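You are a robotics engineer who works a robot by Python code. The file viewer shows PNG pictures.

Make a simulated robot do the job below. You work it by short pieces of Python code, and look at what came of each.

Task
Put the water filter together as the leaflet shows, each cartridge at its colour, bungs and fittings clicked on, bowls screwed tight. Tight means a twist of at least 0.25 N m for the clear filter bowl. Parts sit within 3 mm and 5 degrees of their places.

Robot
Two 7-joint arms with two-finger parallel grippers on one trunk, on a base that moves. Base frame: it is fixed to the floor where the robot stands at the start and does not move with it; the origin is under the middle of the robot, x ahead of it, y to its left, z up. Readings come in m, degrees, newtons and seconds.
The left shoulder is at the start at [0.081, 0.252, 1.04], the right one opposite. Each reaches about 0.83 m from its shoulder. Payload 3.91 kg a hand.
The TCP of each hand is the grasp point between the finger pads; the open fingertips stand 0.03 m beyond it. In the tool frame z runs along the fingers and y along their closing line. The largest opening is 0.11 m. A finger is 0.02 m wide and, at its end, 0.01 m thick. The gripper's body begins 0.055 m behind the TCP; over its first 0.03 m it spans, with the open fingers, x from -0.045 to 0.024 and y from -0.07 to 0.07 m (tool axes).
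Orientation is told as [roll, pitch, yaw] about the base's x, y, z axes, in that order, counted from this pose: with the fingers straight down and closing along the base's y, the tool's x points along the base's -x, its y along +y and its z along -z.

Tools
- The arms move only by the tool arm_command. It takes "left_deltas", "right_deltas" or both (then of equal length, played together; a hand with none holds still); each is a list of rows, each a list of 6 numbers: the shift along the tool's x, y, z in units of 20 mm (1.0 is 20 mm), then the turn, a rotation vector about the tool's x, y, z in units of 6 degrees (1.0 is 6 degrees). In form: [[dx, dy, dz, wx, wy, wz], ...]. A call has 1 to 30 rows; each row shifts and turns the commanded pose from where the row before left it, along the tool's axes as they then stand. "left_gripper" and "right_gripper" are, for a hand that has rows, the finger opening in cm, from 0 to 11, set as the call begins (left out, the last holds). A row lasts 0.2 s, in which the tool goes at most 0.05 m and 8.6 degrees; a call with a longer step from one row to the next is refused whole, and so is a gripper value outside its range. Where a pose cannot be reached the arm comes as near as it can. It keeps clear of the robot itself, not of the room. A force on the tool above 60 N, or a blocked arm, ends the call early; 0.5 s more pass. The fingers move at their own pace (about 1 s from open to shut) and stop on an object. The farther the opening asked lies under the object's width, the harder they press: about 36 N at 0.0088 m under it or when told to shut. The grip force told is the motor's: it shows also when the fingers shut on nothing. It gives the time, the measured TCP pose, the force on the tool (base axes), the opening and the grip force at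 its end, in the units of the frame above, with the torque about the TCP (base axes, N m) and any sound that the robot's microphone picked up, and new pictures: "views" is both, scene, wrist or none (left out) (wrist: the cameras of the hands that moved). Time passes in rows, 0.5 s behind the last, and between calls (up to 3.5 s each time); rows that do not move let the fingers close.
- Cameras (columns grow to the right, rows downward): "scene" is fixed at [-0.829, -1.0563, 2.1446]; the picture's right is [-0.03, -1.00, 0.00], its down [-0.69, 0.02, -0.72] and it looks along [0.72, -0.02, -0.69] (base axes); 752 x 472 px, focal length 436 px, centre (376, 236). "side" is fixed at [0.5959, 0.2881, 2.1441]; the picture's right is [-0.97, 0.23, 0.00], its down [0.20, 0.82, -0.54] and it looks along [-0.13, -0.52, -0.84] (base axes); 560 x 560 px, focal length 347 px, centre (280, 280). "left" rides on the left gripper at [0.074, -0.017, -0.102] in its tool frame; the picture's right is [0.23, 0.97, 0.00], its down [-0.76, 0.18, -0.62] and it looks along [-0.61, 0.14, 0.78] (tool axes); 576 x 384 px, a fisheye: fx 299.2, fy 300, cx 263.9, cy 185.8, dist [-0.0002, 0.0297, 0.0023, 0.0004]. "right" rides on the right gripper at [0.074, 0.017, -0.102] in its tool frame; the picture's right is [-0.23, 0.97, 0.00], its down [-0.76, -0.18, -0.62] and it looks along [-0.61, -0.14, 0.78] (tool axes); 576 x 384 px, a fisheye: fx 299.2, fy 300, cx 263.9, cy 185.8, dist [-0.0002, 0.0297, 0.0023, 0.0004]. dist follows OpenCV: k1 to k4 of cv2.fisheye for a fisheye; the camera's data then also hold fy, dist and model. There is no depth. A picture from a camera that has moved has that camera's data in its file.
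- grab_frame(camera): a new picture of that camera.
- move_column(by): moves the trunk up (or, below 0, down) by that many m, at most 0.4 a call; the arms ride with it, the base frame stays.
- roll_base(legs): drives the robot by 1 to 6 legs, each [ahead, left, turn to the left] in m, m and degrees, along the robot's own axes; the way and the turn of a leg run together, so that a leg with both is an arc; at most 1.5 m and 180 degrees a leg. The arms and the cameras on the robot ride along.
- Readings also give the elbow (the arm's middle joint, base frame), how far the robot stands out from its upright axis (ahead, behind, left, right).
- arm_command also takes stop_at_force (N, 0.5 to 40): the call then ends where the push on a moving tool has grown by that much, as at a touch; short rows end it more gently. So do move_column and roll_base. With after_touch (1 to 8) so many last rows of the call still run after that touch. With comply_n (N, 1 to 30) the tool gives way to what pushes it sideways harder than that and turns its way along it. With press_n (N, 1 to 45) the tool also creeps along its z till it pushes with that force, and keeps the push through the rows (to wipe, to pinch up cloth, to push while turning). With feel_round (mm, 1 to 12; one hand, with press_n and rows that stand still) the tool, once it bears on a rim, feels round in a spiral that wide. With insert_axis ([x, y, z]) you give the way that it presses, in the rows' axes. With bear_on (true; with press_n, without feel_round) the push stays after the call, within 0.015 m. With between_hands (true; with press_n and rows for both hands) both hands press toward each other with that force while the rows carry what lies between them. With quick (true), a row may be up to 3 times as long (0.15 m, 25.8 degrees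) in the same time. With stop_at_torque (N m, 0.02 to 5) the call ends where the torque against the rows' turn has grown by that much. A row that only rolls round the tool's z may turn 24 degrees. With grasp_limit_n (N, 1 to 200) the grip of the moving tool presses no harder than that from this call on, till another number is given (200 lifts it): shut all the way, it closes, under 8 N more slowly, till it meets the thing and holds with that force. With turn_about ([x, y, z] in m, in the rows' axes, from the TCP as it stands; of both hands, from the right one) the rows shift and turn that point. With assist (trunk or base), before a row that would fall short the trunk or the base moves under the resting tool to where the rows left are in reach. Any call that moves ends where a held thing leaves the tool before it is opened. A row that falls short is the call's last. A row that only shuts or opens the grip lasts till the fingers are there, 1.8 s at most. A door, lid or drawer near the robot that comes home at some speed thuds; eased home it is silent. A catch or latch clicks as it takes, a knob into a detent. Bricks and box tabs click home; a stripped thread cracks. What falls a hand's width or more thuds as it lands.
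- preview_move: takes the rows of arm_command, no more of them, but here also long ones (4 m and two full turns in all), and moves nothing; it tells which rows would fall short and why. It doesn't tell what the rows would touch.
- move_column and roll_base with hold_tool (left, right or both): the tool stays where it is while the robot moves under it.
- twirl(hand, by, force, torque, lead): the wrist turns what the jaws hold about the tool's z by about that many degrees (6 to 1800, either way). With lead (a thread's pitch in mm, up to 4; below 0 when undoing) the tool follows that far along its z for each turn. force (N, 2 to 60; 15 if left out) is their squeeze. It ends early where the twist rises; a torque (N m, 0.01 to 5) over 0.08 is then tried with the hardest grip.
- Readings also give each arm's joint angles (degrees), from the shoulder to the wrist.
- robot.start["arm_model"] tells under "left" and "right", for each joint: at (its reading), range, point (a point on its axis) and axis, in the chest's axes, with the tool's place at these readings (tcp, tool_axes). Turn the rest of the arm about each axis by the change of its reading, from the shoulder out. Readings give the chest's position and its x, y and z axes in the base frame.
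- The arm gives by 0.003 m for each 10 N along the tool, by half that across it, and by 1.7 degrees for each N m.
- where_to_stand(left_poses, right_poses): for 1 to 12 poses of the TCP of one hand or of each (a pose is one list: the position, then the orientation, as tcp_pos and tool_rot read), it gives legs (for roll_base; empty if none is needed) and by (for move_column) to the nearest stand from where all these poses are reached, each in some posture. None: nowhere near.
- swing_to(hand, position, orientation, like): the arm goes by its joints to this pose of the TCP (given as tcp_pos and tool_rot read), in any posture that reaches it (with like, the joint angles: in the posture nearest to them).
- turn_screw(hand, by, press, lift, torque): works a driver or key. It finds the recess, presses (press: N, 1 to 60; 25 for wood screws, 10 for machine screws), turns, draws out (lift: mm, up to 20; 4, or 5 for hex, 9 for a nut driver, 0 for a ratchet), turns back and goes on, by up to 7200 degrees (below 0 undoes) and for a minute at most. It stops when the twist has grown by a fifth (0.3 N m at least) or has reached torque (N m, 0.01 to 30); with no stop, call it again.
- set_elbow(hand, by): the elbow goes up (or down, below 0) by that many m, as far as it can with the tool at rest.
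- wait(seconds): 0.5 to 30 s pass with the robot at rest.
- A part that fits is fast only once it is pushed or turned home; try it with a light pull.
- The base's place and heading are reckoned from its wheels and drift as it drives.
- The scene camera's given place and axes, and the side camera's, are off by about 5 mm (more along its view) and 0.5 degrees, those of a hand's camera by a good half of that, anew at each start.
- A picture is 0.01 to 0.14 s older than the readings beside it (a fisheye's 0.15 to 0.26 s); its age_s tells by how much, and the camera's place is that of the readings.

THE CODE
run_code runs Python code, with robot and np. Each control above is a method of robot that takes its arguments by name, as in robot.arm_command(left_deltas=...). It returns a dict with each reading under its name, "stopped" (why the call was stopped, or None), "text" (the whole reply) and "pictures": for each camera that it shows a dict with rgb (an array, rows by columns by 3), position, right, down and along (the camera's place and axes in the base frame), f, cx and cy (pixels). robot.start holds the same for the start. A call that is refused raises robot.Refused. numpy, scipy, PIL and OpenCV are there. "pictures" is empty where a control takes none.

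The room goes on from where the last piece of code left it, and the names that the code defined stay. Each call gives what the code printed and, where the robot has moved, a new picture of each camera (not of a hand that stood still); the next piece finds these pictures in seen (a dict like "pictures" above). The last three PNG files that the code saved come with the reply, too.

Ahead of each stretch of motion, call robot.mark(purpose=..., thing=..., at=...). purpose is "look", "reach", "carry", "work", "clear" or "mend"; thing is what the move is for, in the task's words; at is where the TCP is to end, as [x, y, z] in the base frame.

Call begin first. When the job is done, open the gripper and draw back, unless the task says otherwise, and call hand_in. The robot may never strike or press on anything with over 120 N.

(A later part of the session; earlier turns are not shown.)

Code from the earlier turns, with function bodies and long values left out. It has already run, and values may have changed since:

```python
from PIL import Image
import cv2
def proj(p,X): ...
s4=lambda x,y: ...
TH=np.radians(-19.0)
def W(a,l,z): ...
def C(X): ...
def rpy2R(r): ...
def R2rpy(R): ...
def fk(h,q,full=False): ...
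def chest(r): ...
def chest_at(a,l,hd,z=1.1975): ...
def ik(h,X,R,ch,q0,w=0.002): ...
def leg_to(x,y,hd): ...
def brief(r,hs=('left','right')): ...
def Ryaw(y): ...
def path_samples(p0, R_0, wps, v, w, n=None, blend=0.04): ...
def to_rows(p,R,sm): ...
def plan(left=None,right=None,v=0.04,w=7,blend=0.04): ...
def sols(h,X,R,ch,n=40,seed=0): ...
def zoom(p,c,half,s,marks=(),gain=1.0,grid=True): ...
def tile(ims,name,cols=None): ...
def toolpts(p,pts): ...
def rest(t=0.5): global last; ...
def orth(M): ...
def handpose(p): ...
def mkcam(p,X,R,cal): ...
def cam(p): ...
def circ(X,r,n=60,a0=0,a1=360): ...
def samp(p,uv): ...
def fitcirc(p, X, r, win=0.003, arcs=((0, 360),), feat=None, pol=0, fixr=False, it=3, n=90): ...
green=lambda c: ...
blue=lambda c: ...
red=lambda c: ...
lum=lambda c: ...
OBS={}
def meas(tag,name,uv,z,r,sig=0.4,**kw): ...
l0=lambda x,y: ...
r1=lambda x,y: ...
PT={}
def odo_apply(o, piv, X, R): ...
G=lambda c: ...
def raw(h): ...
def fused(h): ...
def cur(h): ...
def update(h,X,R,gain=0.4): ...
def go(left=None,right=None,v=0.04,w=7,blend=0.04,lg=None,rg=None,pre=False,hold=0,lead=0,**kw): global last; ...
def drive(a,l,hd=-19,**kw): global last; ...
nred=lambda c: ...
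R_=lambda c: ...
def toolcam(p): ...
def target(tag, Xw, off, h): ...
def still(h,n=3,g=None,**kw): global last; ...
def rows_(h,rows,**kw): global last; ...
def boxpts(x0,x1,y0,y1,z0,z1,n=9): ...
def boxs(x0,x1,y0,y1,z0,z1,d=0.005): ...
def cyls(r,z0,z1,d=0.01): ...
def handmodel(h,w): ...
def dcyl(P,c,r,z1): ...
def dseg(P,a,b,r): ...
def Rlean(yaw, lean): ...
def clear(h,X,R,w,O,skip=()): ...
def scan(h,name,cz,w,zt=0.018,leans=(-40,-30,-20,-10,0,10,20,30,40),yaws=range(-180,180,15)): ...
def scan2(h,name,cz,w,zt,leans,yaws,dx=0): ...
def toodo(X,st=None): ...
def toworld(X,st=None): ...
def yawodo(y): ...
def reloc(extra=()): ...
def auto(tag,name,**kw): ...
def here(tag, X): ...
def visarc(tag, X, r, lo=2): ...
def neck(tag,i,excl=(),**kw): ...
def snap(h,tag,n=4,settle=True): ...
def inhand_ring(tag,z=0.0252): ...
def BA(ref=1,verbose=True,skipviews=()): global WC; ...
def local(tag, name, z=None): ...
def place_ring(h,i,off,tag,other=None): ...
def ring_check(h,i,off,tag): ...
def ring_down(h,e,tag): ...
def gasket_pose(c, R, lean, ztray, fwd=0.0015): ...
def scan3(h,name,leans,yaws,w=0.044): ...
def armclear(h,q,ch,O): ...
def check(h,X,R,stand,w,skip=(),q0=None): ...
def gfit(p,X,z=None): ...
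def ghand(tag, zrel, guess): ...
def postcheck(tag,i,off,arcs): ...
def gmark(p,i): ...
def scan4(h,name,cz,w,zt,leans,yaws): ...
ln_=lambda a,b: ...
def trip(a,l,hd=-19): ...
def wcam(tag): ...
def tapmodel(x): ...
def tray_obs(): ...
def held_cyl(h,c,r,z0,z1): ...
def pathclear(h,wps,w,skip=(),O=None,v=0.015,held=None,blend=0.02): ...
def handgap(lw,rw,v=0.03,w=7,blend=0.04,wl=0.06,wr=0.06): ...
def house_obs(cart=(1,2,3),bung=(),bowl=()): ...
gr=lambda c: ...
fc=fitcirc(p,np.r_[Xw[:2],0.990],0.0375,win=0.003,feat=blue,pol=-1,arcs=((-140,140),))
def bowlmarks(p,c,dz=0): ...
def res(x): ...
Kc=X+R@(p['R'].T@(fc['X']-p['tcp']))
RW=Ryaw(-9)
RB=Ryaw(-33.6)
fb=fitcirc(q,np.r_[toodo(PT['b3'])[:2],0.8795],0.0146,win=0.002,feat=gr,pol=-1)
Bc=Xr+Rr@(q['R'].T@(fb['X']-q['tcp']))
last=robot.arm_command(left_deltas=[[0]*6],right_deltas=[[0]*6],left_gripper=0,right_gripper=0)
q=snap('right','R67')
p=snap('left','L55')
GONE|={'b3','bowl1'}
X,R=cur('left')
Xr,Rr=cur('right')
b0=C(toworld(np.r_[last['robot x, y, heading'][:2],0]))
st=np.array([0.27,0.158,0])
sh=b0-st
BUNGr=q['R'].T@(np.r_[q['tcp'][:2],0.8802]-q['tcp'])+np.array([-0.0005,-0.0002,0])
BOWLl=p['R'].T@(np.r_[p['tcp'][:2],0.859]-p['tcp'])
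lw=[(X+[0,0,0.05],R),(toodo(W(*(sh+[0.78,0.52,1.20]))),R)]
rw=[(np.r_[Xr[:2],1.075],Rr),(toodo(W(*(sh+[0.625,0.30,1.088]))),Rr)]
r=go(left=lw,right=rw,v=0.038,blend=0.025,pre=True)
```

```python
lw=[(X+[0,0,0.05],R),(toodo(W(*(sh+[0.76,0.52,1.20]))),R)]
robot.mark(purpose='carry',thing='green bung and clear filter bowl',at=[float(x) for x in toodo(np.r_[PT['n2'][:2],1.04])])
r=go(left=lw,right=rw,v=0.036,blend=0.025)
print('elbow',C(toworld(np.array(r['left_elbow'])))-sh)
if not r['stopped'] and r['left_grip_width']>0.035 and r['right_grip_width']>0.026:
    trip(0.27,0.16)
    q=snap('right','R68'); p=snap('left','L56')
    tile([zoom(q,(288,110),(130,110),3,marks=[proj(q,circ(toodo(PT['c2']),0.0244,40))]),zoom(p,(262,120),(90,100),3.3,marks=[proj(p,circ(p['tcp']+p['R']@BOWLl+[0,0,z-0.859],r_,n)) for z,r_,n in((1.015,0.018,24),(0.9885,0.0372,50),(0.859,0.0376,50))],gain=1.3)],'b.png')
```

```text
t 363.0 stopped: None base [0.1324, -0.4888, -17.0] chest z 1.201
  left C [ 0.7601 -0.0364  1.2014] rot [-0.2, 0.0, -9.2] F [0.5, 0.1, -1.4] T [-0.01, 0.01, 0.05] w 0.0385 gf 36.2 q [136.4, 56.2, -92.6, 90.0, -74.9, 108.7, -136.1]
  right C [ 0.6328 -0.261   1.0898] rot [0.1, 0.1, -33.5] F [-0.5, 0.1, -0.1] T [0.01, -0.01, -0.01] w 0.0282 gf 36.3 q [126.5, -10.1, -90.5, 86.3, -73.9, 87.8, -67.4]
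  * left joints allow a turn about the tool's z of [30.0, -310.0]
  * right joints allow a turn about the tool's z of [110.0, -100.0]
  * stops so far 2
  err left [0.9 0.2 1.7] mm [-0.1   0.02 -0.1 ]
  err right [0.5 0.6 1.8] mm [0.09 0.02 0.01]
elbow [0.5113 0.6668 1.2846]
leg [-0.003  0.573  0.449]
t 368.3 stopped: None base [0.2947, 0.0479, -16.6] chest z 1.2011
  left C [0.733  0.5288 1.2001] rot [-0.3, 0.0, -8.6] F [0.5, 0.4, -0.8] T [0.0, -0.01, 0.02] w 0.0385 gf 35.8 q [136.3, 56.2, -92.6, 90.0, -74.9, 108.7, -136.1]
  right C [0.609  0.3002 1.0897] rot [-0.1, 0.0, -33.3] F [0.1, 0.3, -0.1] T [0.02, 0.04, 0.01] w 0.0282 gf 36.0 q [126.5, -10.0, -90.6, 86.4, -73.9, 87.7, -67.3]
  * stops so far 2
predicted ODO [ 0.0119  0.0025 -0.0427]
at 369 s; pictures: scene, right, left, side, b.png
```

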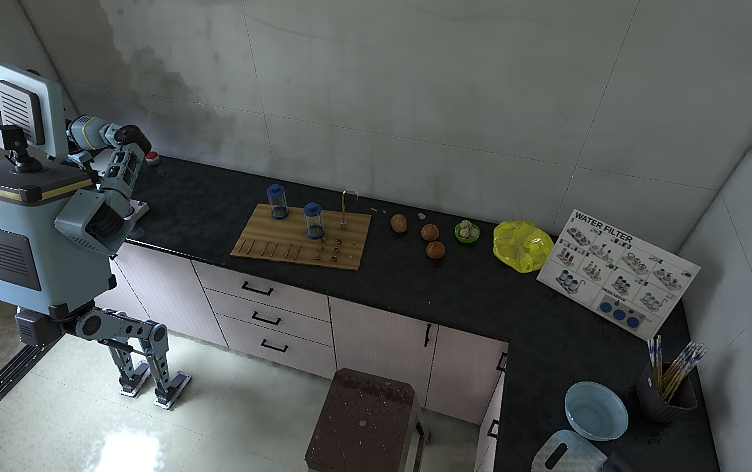

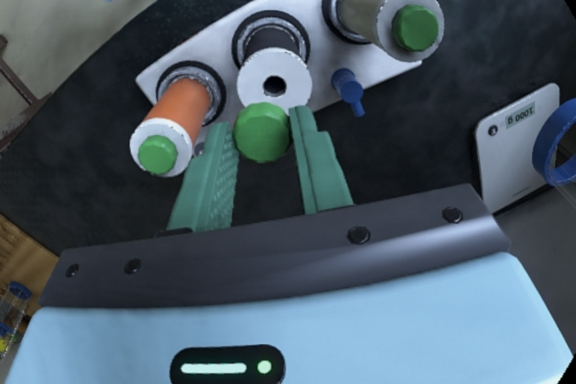

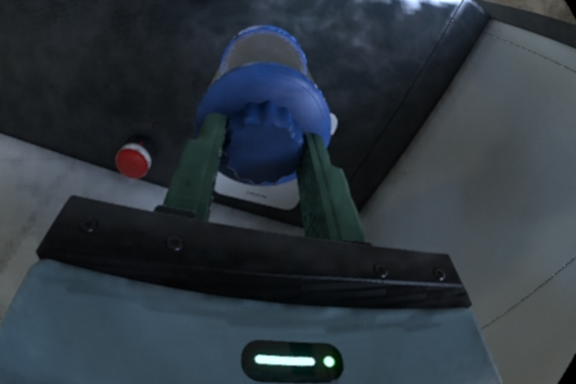

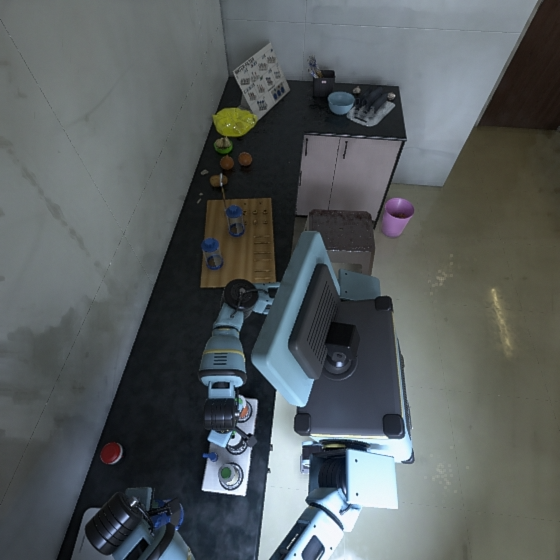

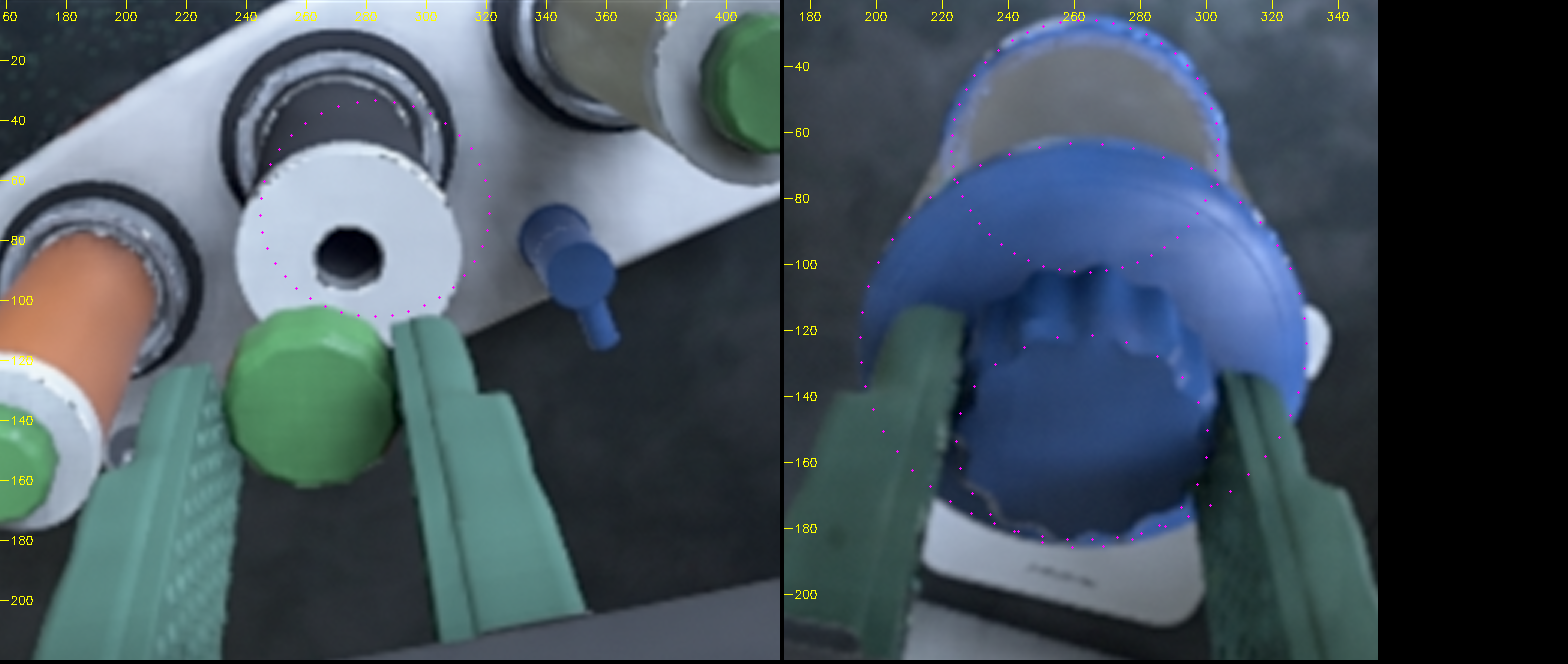

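```python
reloc([('R68','c2',274.5,86),('R68','c3',162,147)])
im=auto('R68','c2',sig=0.5)
q=cam('R68')
f=fitcirc(q,toodo(PT['n3']),0.032,win=0.003,feat=lum,pol=-1,arcs=((30,220),),fixr=True); OBS['R68','n3']=(*f['uv'],1.5); reloc()
print(C(toworld(np.r_[last['robot x, y, heading'][:2],0])))
X,R=cur('right'); c2=local('R68','c2'); RB=Ryaw(-33.4)
Xh=np.r_[c2[:2],1.033]-RB@BUNGr
rw=[(Xh+[0,0,0.01],RB),(Xh,RB)]
r=go(right=rw+[(Xh-[0,0,0.03],RB)],v=0.015,blend=0.005,pre=True)
if 'every row' in r['text']:
    robot.mark(purpose='carry',thing='green bung',at=[float(x) for x in Xh-[0,0,0.02]])
    r=go(right=rw,v=0.015,blend=0.005)
    q=snap('right','R69'); Br=q['tcp']+q['R']@BUNGr; c=np.r_[Br[:2],1.005]
    fe=fitcirc(q,c,0.0244,win=0.002,feat=lum,pol=1,arcs=((125,205),),fixr=True)
    ft=fitcirc(q,c,0.0244,win=0.002,feat=lum,pol=-1,arcs=((75,105),(225,260)),fixr=True)
    fbb=fitcirc(q,Br,0.0146,win=0.0015,feat=gr,pol=-1,arcs=((-65,35),),fixr=True)
    print([(C(f['X']-Br)*1000).round(1) for f in(fe,ft,fbb)])
    tile([zoom(q,(262,120),(60,60),7,marks=[proj(q,circ(Br,0.0146,24)),proj(q,circ(c,0.0244,50)),proj(q,circ(c,0.0075,20))])],'b.png')
```

```text
ODO 17 [ 0.0089  0.0119 -0.04  ] res [('R68', 'c2', [1.1, -0.9]), ('R68', 'c3', [-1.4, 1.7])]
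R68 c2 C [0.6081 0.308  1.005 ] r 0.0075 med 0.12 n 90
ODO 17 [ 0.0091  0.0117 -0.0367] res [('R68', 'c2', [0.1, -0.1]), ('R68', 'n3', [-2.6, 3.7])]
[0.2679 0.155  0.    ]
6 rows: every row is in reach
t 370.3 stopped: None base [0.2946, 0.0476, -16.6] chest z 1.2021
  right C [0.6077 0.3096 1.0574] rot [-0.1, 0.0, -33.3] F [0.1, -0.2, -0.1] T [-0.02, 0.02, 0.0] w 0.0282 gf 36.6 q [123.7, -11.8, -93.2, 85.6, -76.5, 85.3, -67.0]
  * right joints allow a turn about the tool's z of [90.0, -100.0]
  * stops so far 2
  err right [-0.1  0.8 -0. ] mm [-0.04  0.05  0.17]
[array([  0.8,  -0.4, -27.9]), array([ -0.7,   0.1, -27.9]), array([-0.1,  0. ,  0. ])]
at 371 s; pictures: scene, right, side, b.png
```

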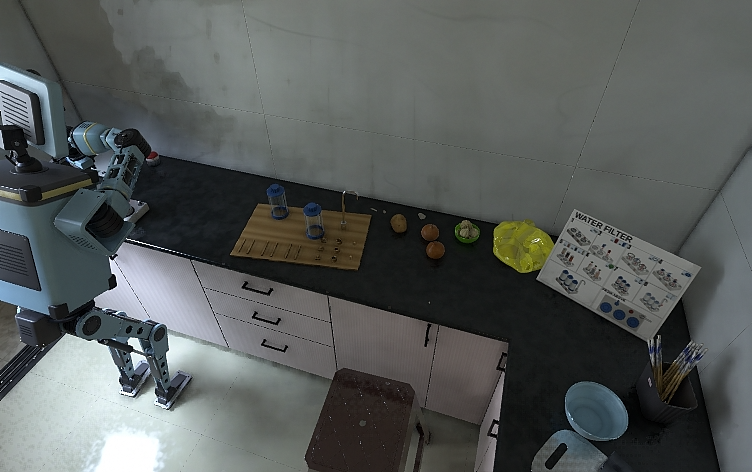

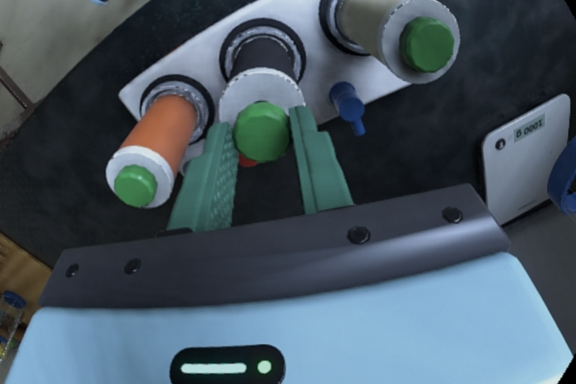

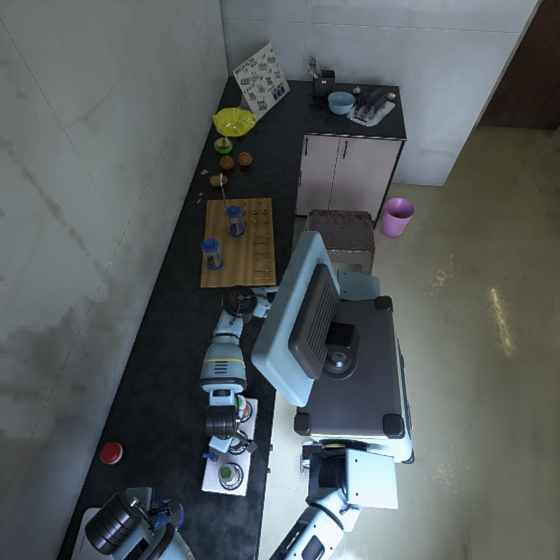

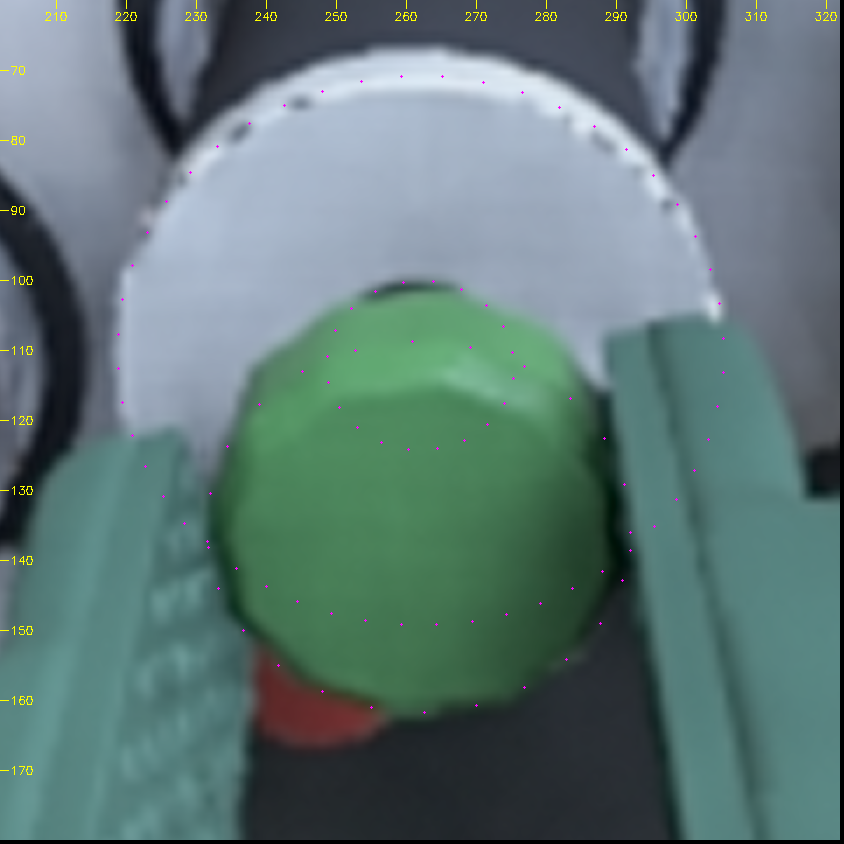

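```python
X,R=cur('right'); X1=X+W(0.0,-0.0002,-0.022)
r=go(right=[(X1,R)],v=0.0025,stop_at_force=5)
zs=cur('right')[0][2]-BUNGr[2]; print('shoulder z',zs)
if zs<1.0215:
    robot.mark(purpose='work',thing='green bung',at=[float(x) for x in cur('right')[0]-[0,0,0.0055]])
    r=rows_('right',[[0]*6]*6,press_n=20)
    q=snap('right','R70'); z0=(q['tcp']+q['R']@BUNGr)[2]; print('shoulder',z0)
    if r.get('heard'):
        F=r['right_contact_force'][2]; upm=F/2.7*0.001+0.0035
        r=rows_('right',[[0,0,-upm/4/0.02,0,0,0]]*4+[[0]*6]*3,stop_at_force=30)
        q2=snap('right','R71'); z1=(q2['tcp']+q2['R']@BUNGr)[2]; print('shoulder',z1)
        tile([zoom(q,(262,100),(70,75),5),zoom(q2,(262,100),(70,75),5)],'b.png')
```

```text
t 373.0 stopped: stopped in row 8 (right hand): the force on the tool changed by as much as was asked; the commanded pose now lies on the row's line, as far along as the tool got base [0.2946, 0.0476, -16.6] chest z 1.202
  right C [0.6082 0.3091 1.0454] rot [-0.1, 0.0, -33.3] F [-0.1, 0.5, -1.9] T [0.0, -0.03, 0.01] w 0.0282 gf 35.9 q [122.6, -11.8, -94.2, 85.9, -77.5, 84.3, -66.7]
  * right joints allow a turn about the tool's z of [100.0, -100.0]
  * stops so far 2
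  * stopped in row 8 (right hand) the force on the tool changed by as much as was asked; the commanded pose now lies on the row's line, as far along as the tool got
  err right [0.3 0.1 9.1] mm [-0.06  0.03  0.12]
shoulder z 1.0200962606512753
t 374.5 stopped: None base [0.2946, 0.0476, -16.6] chest z 1.1999
  right C [0.6077 0.3096 1.0406] rot [0.1, -0.1, -33.2] F [0.2, -0.4, 22.1] T [-0.08, 0.06, 0.02] w 0.0282 gf 35.5 q [122.0, -11.9, -94.7, 85.9, -78.1, 83.8, -66.6]
  * left_mean force [0.07, 0.2, -1.96]
  * right_mean force [-0.19, -0.73, 13.31]
  * right joints allow a turn about the tool's z of [110.0, -100.0]
  * heard snap
  * stops so far 2
shoulder 1.015334771749305
t 376.6 stopped: None base [0.2946, 0.0476, -16.6] chest z 1.2012
  right C [0.6081 0.3092 1.0421] rot [0.0, -0.1, -33.1] F [-1.2, 0.6, -1.6] T [0.0, 0.01, 0.03] w 0.0283 gf 35.8 q [122.3, -11.9, -94.4, 85.9, -77.9, 84.2, -66.7]
  * left_mean force [-0.2, 0.07, -2.32]
  * right_mean force [0.15, 0.08, -1.16]
  * right joints allow a turn about the tool's z of [110.0, -100.0]
  * stops so far 2
shoulder 1.0173347432819657
at 377 s; pictures: scene, right, side, b.png
```

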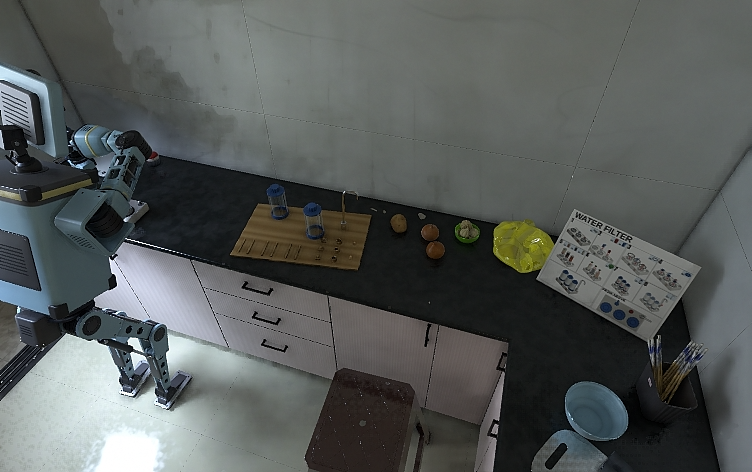

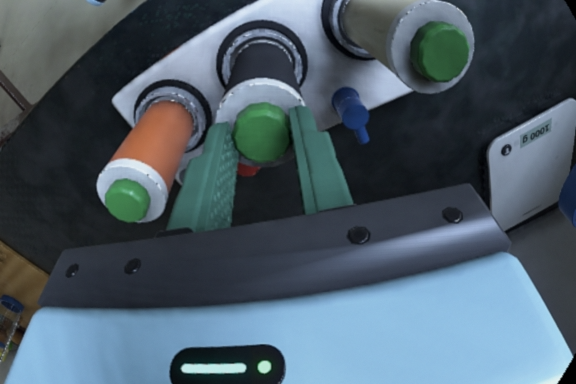

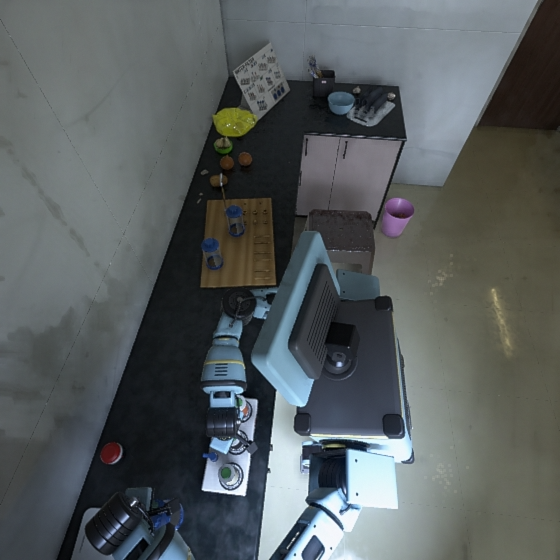

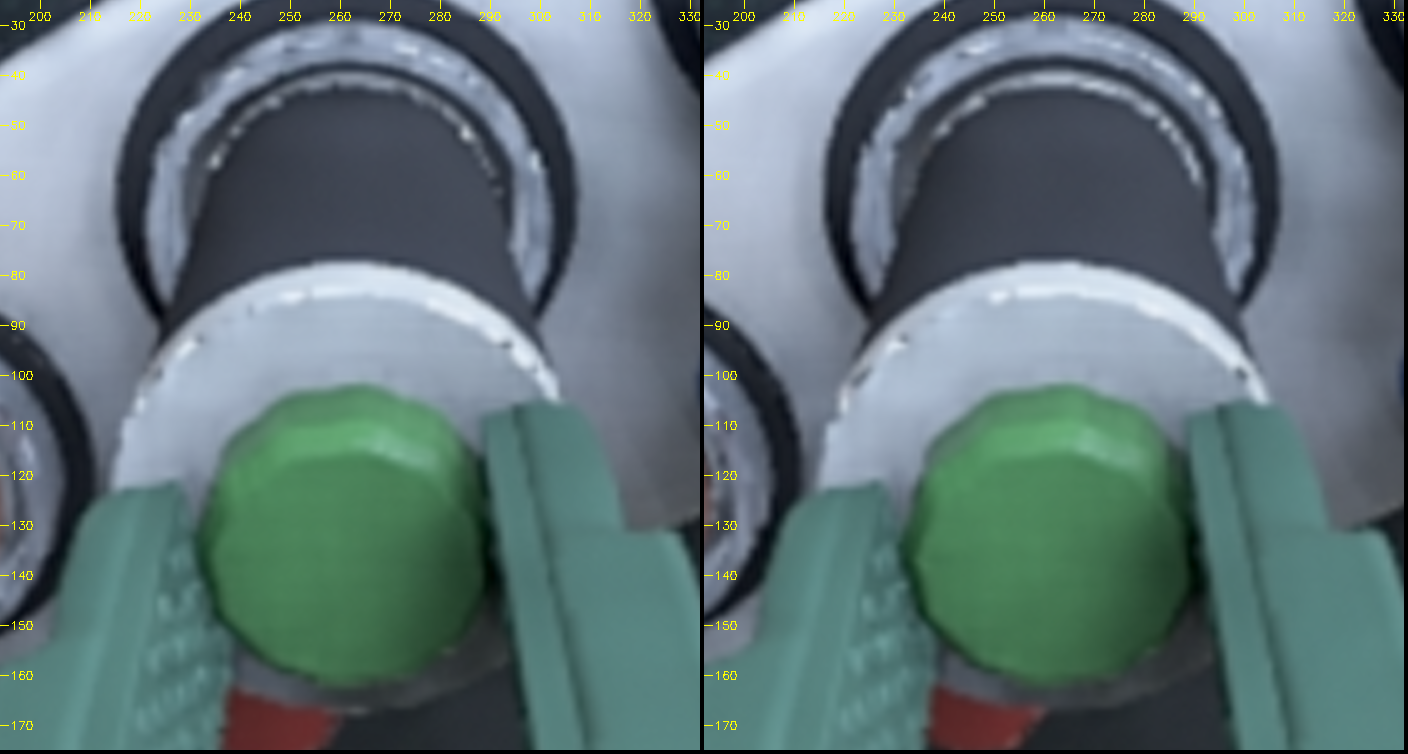

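```python
X,R=cur('right')
r=go(right=[(X-[0,0,0.0024],R)],v=0.003)
X,R=cur('right'); Xl,Rl=cur('left')
b0=C(toworld(np.r_[last['robot x, y, heading'][:2],0])); st=np.array([0.27,-0.425,0]); sh=b0-st
rw=[(X+[0,0,0.05],R),(toodo(W(*(C(PT['bowl3'])*[1,1,0]+sh+[0,0,1.10]))),Ryaw(-39))]
N1=toodo(PT['n1']); RW=Ryaw(-8.6); Xh=np.r_[N1[:2],1.028]-RW@BOWLl
lw=[(Xh,RW)]
print(handgap(lw,rw,v=0.04,wl=0.04,wr=0.056,blend=0.025))
r=go(left=lw,right=rw,v=0.04,blend=0.025,pre=True)
```

```text
t 377.8 stopped: None base [0.2946, 0.0476, -16.6] chest z 1.2012
  right C [0.6065 0.3092 1.0396] rot [-0.1, 0.1, -33.2] F [0.0, -0.8, -1.2] T [-0.03, -0.01, 0.02] w 0.0283 gf 36.1 q [122.0, -11.9, -94.6, 86.0, -78.0, 84.0, -66.6]
  * right joints allow a turn about the tool's z of [110.0, -100.0]
  * stops so far 2
  err right [-1.  -0.7  0.2] mm [-0.    0.07 -0.12]
[0.103, 0.097, 0.113, 0.135, 0.154, 0.177, 0.199, 0.215, 0.237, 0.261, 0.287, 0.311, 0.322]
13 rows: every row is in reach
at 378 s; pictures: scene, side
```

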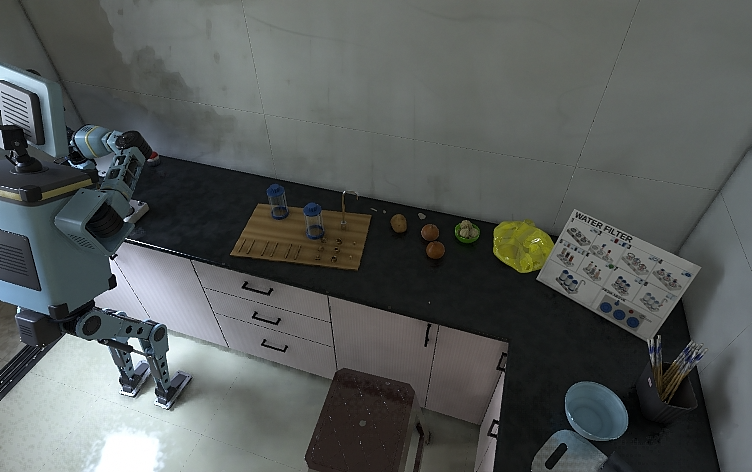

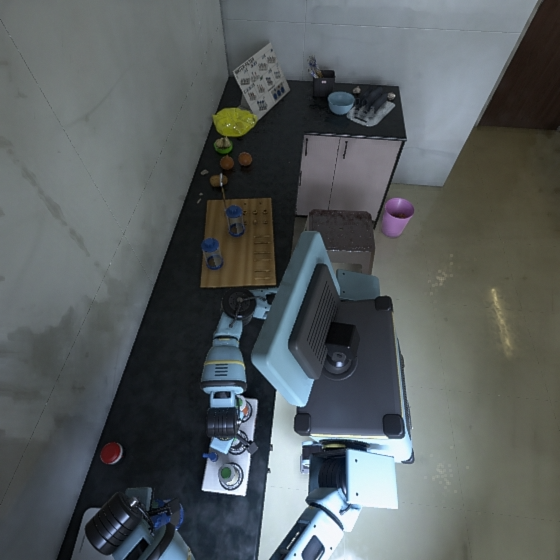

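```python
p=cam('L56'); B=p['tcp']+p['R']@BOWLl
fr=fitcirc(p,B+[0,0,0.008],0.0376,win=0.003,feat=lambda c:c[...,2],pol=-1,arcs=((115,265),),fixr=True); print('ring',(C(fr['X']-B)*1000).round(1),fr['med'])
p5=cam('L55'); B5=p5['tcp']+p5['R']@BOWLl
fr5=fitcirc(p5,B5+[0,0,0.008],0.0376,win=0.003,feat=blue,pol=-1,arcs=((115,265),),fixr=True); print('ring on tray',(C(fr5['X']-B5)*1000).round(1),fr5['med'])
RW=Ryaw(100); Xh=np.r_[N1[:2],1.029]-RW@BOWLl
lw=[(Xh,RW)]
print(handgap(lw,rw,v=0.04,w=7.5,wl=0.04,wr=0.056,blend=0.025))
r=go(left=lw,right=rw,v=0.04,w=7.5,blend=0.025,pre=True)
if 'every row' in r['text']:
    robot.mark(purpose='carry',thing='clear filter bowl',at=[float(x) for x in Xh])
    r=go(left=lw,right=rw,v=0.04,w=7.5,blend=0.025,rg=5.6,lead=2)
    p=snap('left','L57'); B=p['tcp']+p['R']@BOWLl
    tile([zoom(p,(262,80),(100,80),5,marks=[proj(p,circ(B,0.0376,50)),proj(p,circ(toodo(PT['c1']),0.0244,40)),proj(p,circ(toodo(PT['n1']),0.032,40))])],'b.png')
```

```text
ring [-2.4 -0.7  8. ] 0.1828595756922166
ring on tray [-1.2  0.6  8. ] 0.18387758389924042
[0.1, 0.085, 0.08, 0.088, 0.098, 0.111, 0.126, 0.143, 0.162, 0.183, 0.204, 0.22, 0.239, 0.259, 0.28, 0.289]
16 rows: every row is in reach
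t 382.1 stopped: None base [0.2946, 0.0476, -16.6] chest z 1.2017
  left C [0.6059 0.4051 1.1989] rot [-0.1, 0.0, 99.9] F [0.1, 0.3, -1.5] T [0.0, 0.04, 0.0] w 0.0385 gf 36.3 q [148.5, 56.5, -97.2, 121.8, -59.1, 100.0, 3.0]
  right C [ 0.7714 -0.0373  1.0998] rot [0.1, -0.1, -38.9] F [-1.2, 0.3, -0.1] T [0.0, 0.0, -0.01] w 0.0562 gf 0.1 q [123.8, 40.0, -92.3, 97.5, -78.9, 94.8, -99.8]
  * left joints allow a turn about the tool's z of [180.0, -170.0]
  * right joints allow a turn about the tool's z of [290.0, -70.0]
  * stops so far 2
  err left [-0.9 -0.6 -0.5] mm [ 0.08 -0.12 -0.16]
  err right [-1.2 -1.9 -0.4] mm [ 0.13 -0.09  0.07]
at 383 s; pictures: scene, right, left, side, b.png
```

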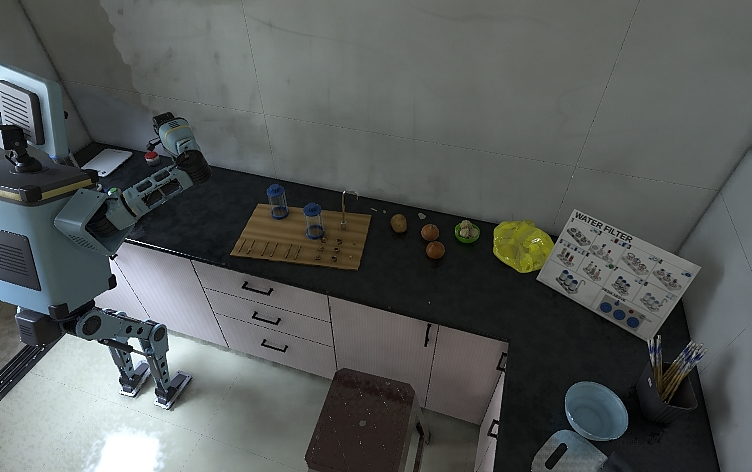

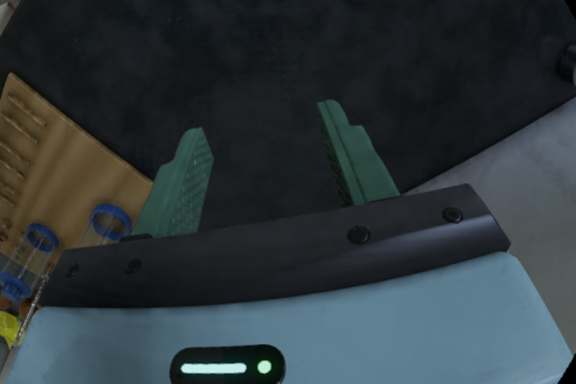

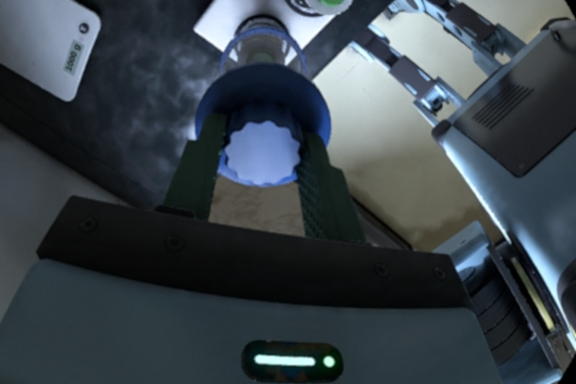

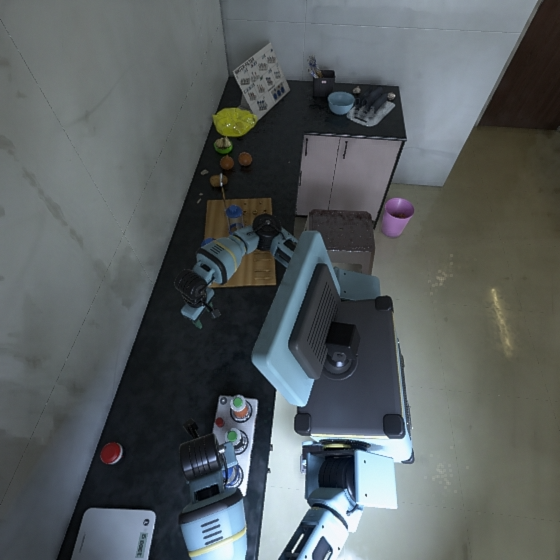

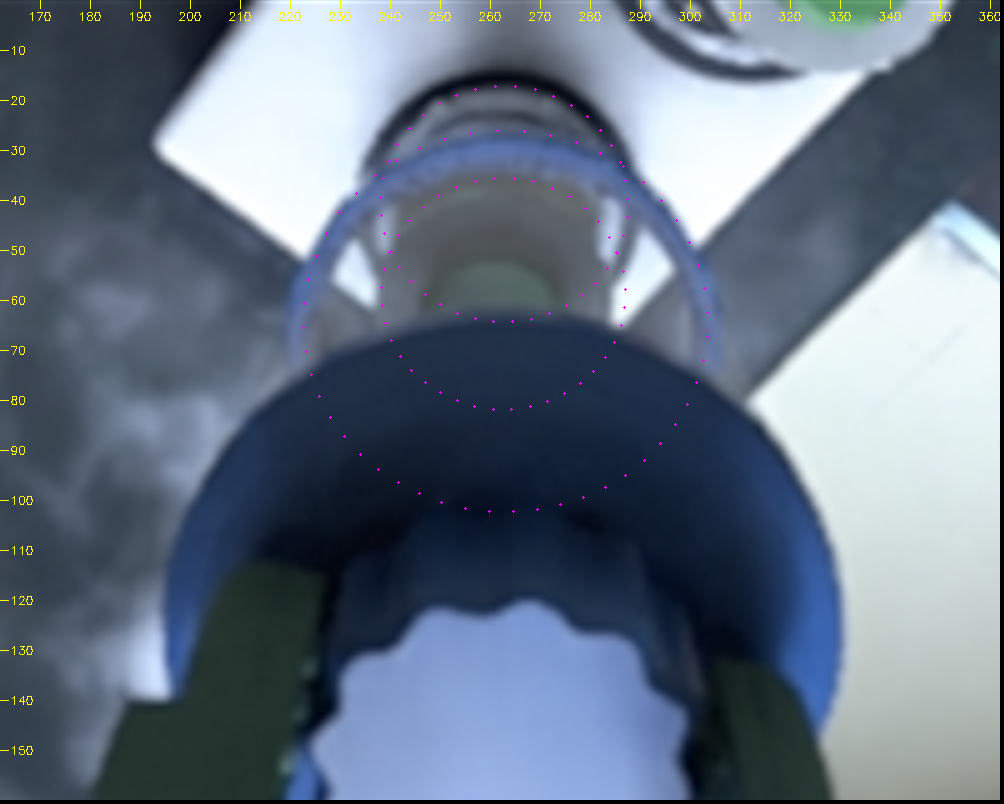

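```python
def ringfit(p,B,arc0):
    # the bowl's blue foot ring: outer edge at the sides (ring top) and the near edge (ring bottom)
    bl=lambda c:(c[...,2]-c[...,0])/(c.sum(-1)+30)*300
    fs=fitcirc(p,B+[0,0,0.017],0.0376,win=0.003,feat=bl,pol=-1,arcs=((arc0-100,arc0-55),(arc0+55,arc0+100)),fixr=True,n=180)
    fn=fitcirc(p,B,0.0376,win=0.003,feat=bl,pol=-1,arcs=((arc0-40,arc0+40),),fixr=True,n=180)
    return fs,fn
def camarc(p):
    d=C(p['position']-p['tcp']); return np.degrees(np.arctan2(d[1],d[0]))
for t in('L55','L56','L57'):
    pp=cam(t); Bp=pp['tcp']+pp['R']@BOWLl; fs,fn=ringfit(pp,Bp,camarc(pp)); print(t,(pp['R'].T@(fs['X']-Bp)*1000).round(1),round(fs['med'],2),(pp['R'].T@(fn['X']-Bp)*1000).round(1),round(fn['med'],2))
p=cam('L57'); N=toodo(PT['n1']); B=p['tcp']+p['R']@BOWLl
fo=fitcirc(p,np.r_[N[:2],0.895],0.0386,win=0.003,feat=lum,pol=1,arcs=((camarc(p)-70,camarc(p)+70),),fixr=True); print('oring-bowl',(C(fo['X']-B)*1000).round(1),'map',(C(N-B)*1000).round(1))
X,R=cur('left'); d=(N-B)*[1,1,0]
Xh=X+d+[0,0,0.918-B[2]]
r=go(left=[(X+d+[0,0,-0.012],RW),(Xh,RW)],v=0.016,blend=0.005)
p=snap('left','L58'); B=p['tcp']+p['R']@BOWLl; print(C(B))
tile([zoom(p,(262,55),(62,50),8,marks=[proj(p,circ(B,0.0376,50)),proj(p,circ(toodo(PT['n1']),0.032,40))]),zoom(p,(262,55),(62,50),8,gain=1.2)],'b.png',cols=1)
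```

```text
L55 [  3.7  -1.4 -17. ] 0.72 [ 0.4  0.8 -0. ] 0.1
L56 [  2.4  -1.6 -17. ] 0.6 [ 1.4  3.9 -0. ] 0.71
L57 [  1.8   0.1 -17. ] 0.34 [-0.5  0.6 -0. ] 0.17
oring-bowl [  -0.8    3.7 -133.6] map [   0.5    0.1 -120.7]
t 384.9 stopped: None base [0.2946, 0.0476, -16.6] chest z 1.2037
  left C [0.607  0.4055 1.0877] rot [-0.1, 0.0, 99.8] F [0.1, 0.2, -2.2] T [0.02, -0.01, 0.01] w 0.0385 gf 36.5 q [138.1, 59.8, -105.4, 131.2, -73.7, 88.0, 5.4]
  * left joints allow a turn about the tool's z of [180.0, -170.0]
  * stops so far 2
  err left [-0.4 -0.3 -1.1] mm [ 0.07 -0.09 -0.27]
[0.6052 0.4052 0.9175]
at 385 s; pictures: scene, left, side, b.png
```

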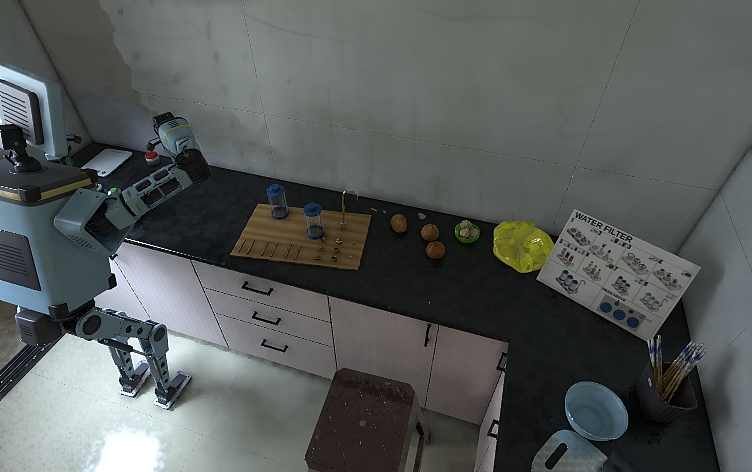

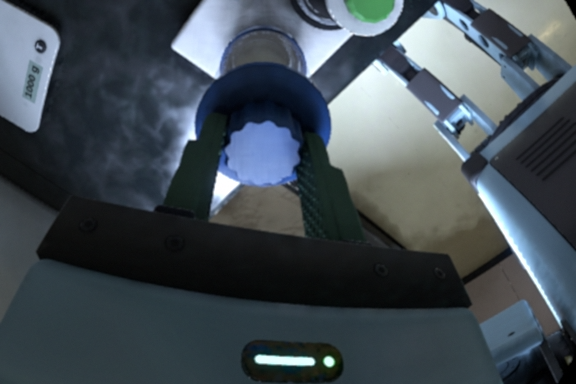

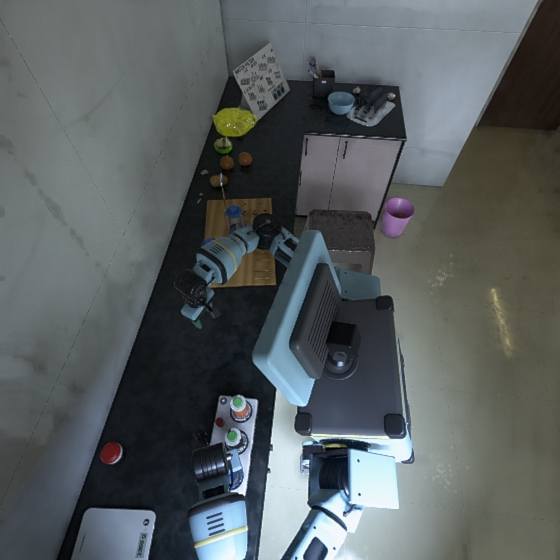

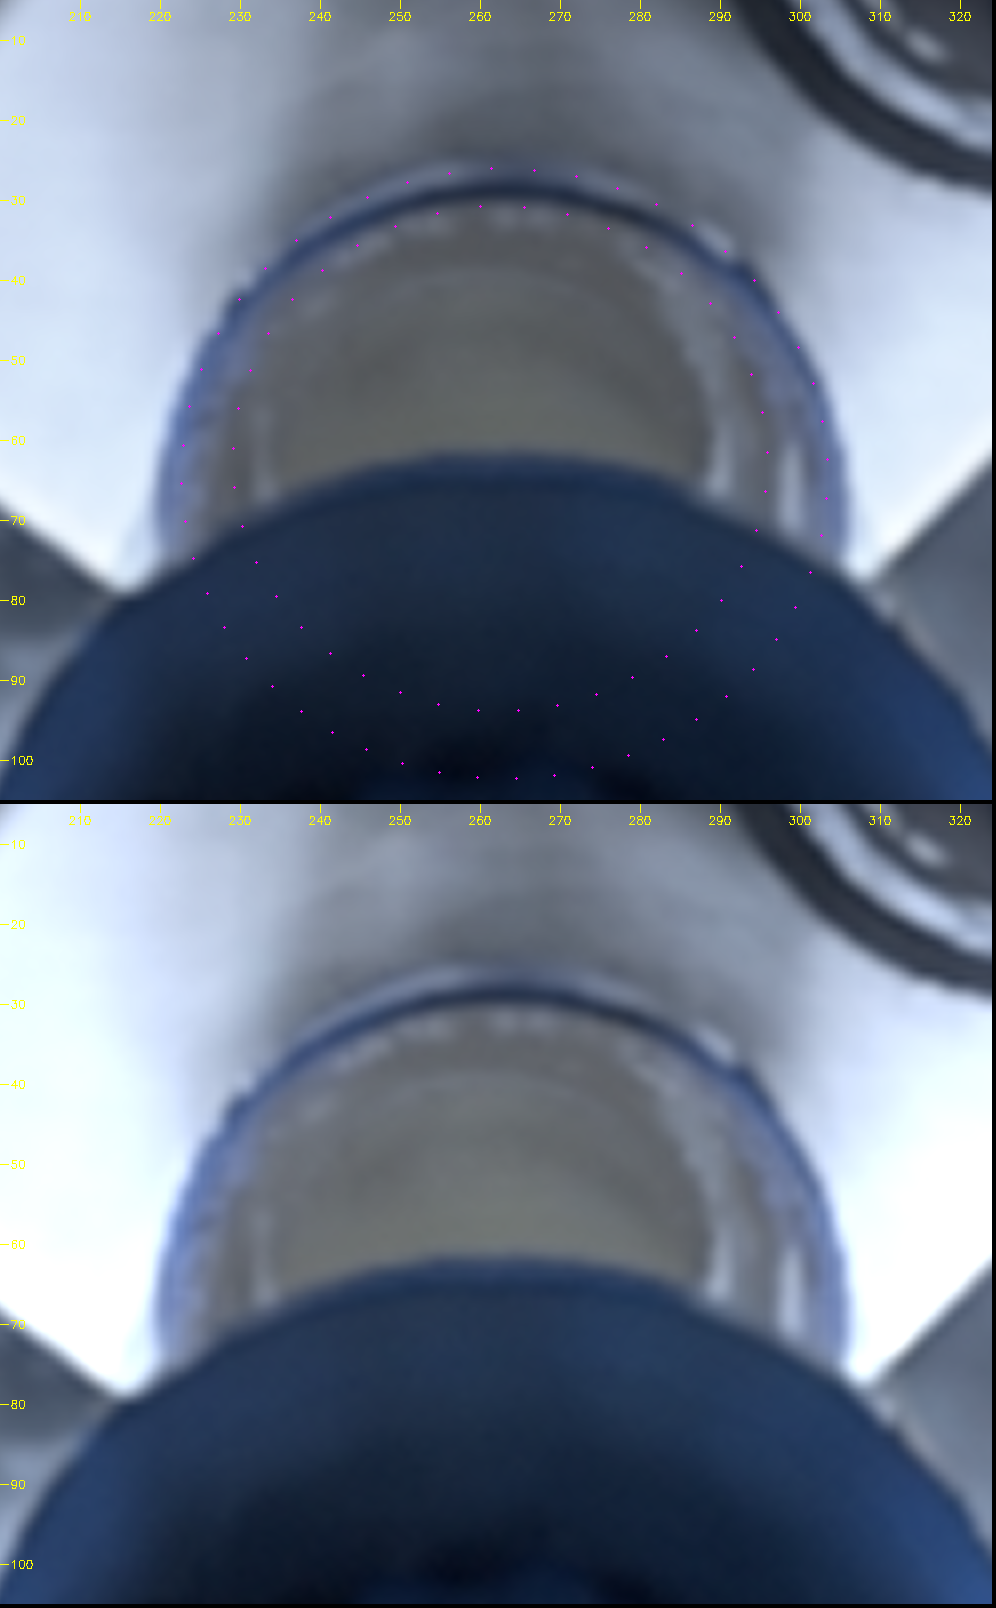

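```python
print({k:C(v).round(4).tolist() for k,v in PT.items() if k[0] in 'hx' or k.startswith('s') or k.startswith('e')})
p=cam('L58'); N2=toodo(PT['n2']); N=toodo(PT['n1'])
tile([zoom(p,(330,25),(60,30),8,marks=[proj(p,circ(N2,0.032,80)),proj(p,circ(N2,0.0283,80)),proj(p,circ(toodo(PT['c2']),0.0244,60))]),
      zoom(cam('L57'),(262,45),(60,35),8,marks=[proj(cam('L57'),circ(N,0.032,60)),proj(cam('L57'),circ(N,0.0283,60))])],'b.png',cols=1)
im=zoom(p,(262,55),(50,35),10,grid=False).astype(float); im=np.clip((im-70)*3,0,255).astype(np.uint8)
for r_,z in((0.032,0.908),(0.0283,0.908)):
    for u,v in proj(p,circ(np.r_[N[:2],z],r_,60)): cv2.circle(im,(int((u-212)*10),int((v-20)*10)),2,(255,0,255),-1)
Image.fromarray(im).save('c.png')
```

```text
{'elb': [0.679, -0.813, 0.893], 'sblue': [0.6835, 0.3606, 0.8916], 'sgrey': [0.6856, 0.1824, 0.8916], 'sred': [0.6824, 0.2566, 0.8916], 'x1': [0.6403, -0.6875, 0.8731], 'x2': [0.6895, -0.6804, 0.8731], 'eltop': [0.6833, 0.3605, 0.9267]}
at 385 s; pictures: b.png, c.png
```

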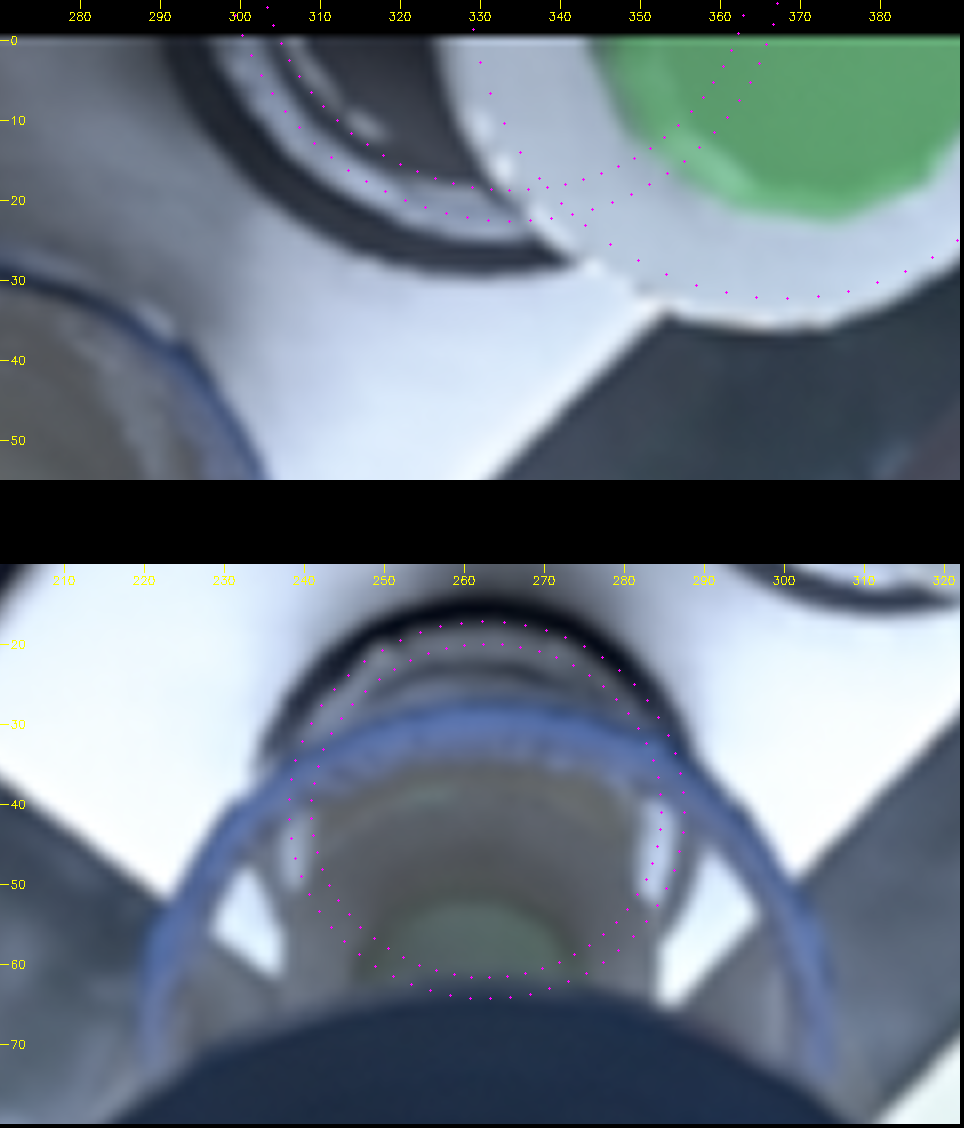

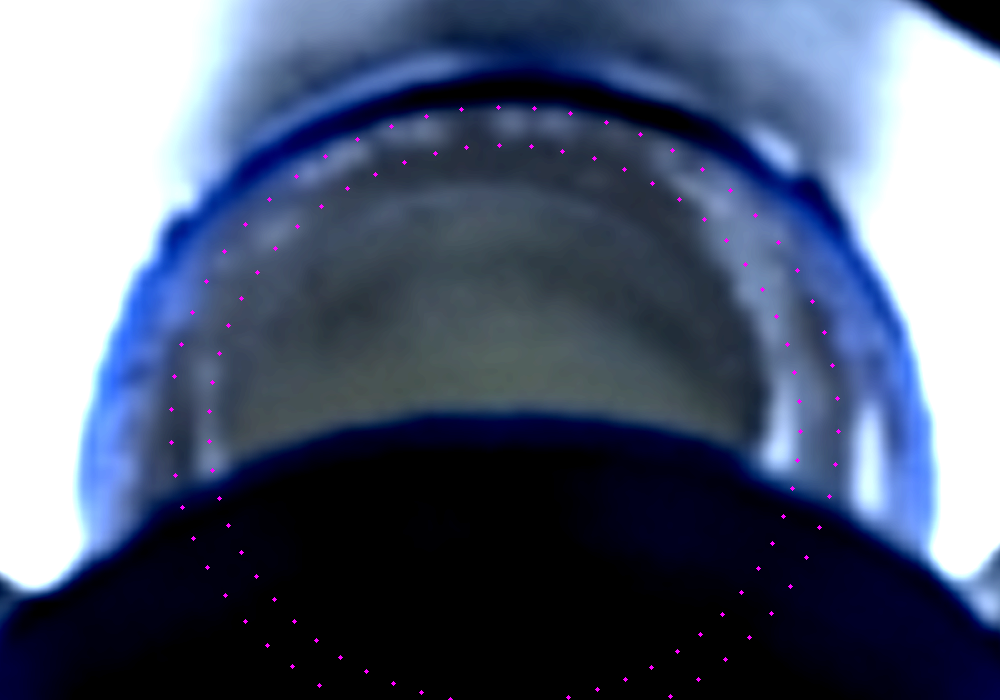

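```python
p=cam('L58'); B=p['tcp']+p['R']@BOWLl
def arcs_uv(p,X,r,test,step=5):
    an=np.arange(0,360,step); P=X+r*np.c_[np.cos(np.radians(an)+TH),np.sin(np.radians(an)+TH),0*an]; uv=proj(p,P)
    return [(a-step/2,a+step/2) for a,u in zip(an,uv) if test(*u)]
a2=arcs_uv(p,N2,0.032,lambda u,v:v>2 and u<334)
f_o=fitcirc(p,N2,0.032,win=0.005,feat=lum,pol=-1,arcs=a2,fixr=True); f_i=fitcirc(p,f_o['X'],0.0283,win=0.002,feat=lum,pol=1,arcs=a2,fixr=True)
c2=toodo(PT['c2']); ac=arcs_uv(p,c2,0.0244,lambda u,v:v>3 and u>356)
f_c=fitcirc(p,c2,0.0244,win=0.004,feat=lum,pol=-1,arcs=ac,fixr=True)
print('n2 outer',(C(f_o['X']-N2)*1000).round(1),'inner',(C(f_i['X']-N2)*1000).round(1),'c2',(C(f_c['X']-c2)*1000).round(1))
p7=cam('L57'); a1=arcs_uv(p7,N,0.0283,lambda u,v:v<26 or 40<v<49)
f7=fitcirc(p7,N+W(0.001,0.003,0),0.0283,win=0.003,feat=lum,pol=1,arcs=arcs_uv(p7,N,0.0283,lambda u,v:40<v<49),fixr=True)
f7o=fitcirc(p7,N+W(0.001,0.003,0),0.032,win=0.003,feat=lum,pol=-1,arcs=arcs_uv(p7,N,0.032,lambda u,v:v<29 or 40<v<48),fixr=True)
print('n1 in L57',(C(f7['X']-N)*1000).round(1),(C(f7o['X']-N)*1000).round(1))
fs,fn=ringfit(p,B,camarc(p)); print('ring',(C(fs['X']-B)*1000).round(1),fs['med'],(C(fn['X']-B)*1000).round(1),fn['med'],'map n1 - bowl',(C(N-B)*1000).round(1))
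tile([zoom(p,(300,45),(90,45),6,marks=[f_o['pts'],f_i['pts'],f_c['pts'],fs['pts'],fn['pts']])],'b.png')
```

```text
n2 outer [-0.   2.9  0. ] inner [1.7 2.2 0. ] c2 [-1.2  2.4  0. ]
n1 in L57 [1.6 1.4 0. ] [0.6 1.2 0. ]
ring [ 0.6 -0.3 17. ] 0.18267621580879412 [-0.9  1.2  0. ] 0.1552364306393779 map n1 - bowl [ 0.3  0.5 -9.5]
at 385 s; pictures: b.png
```

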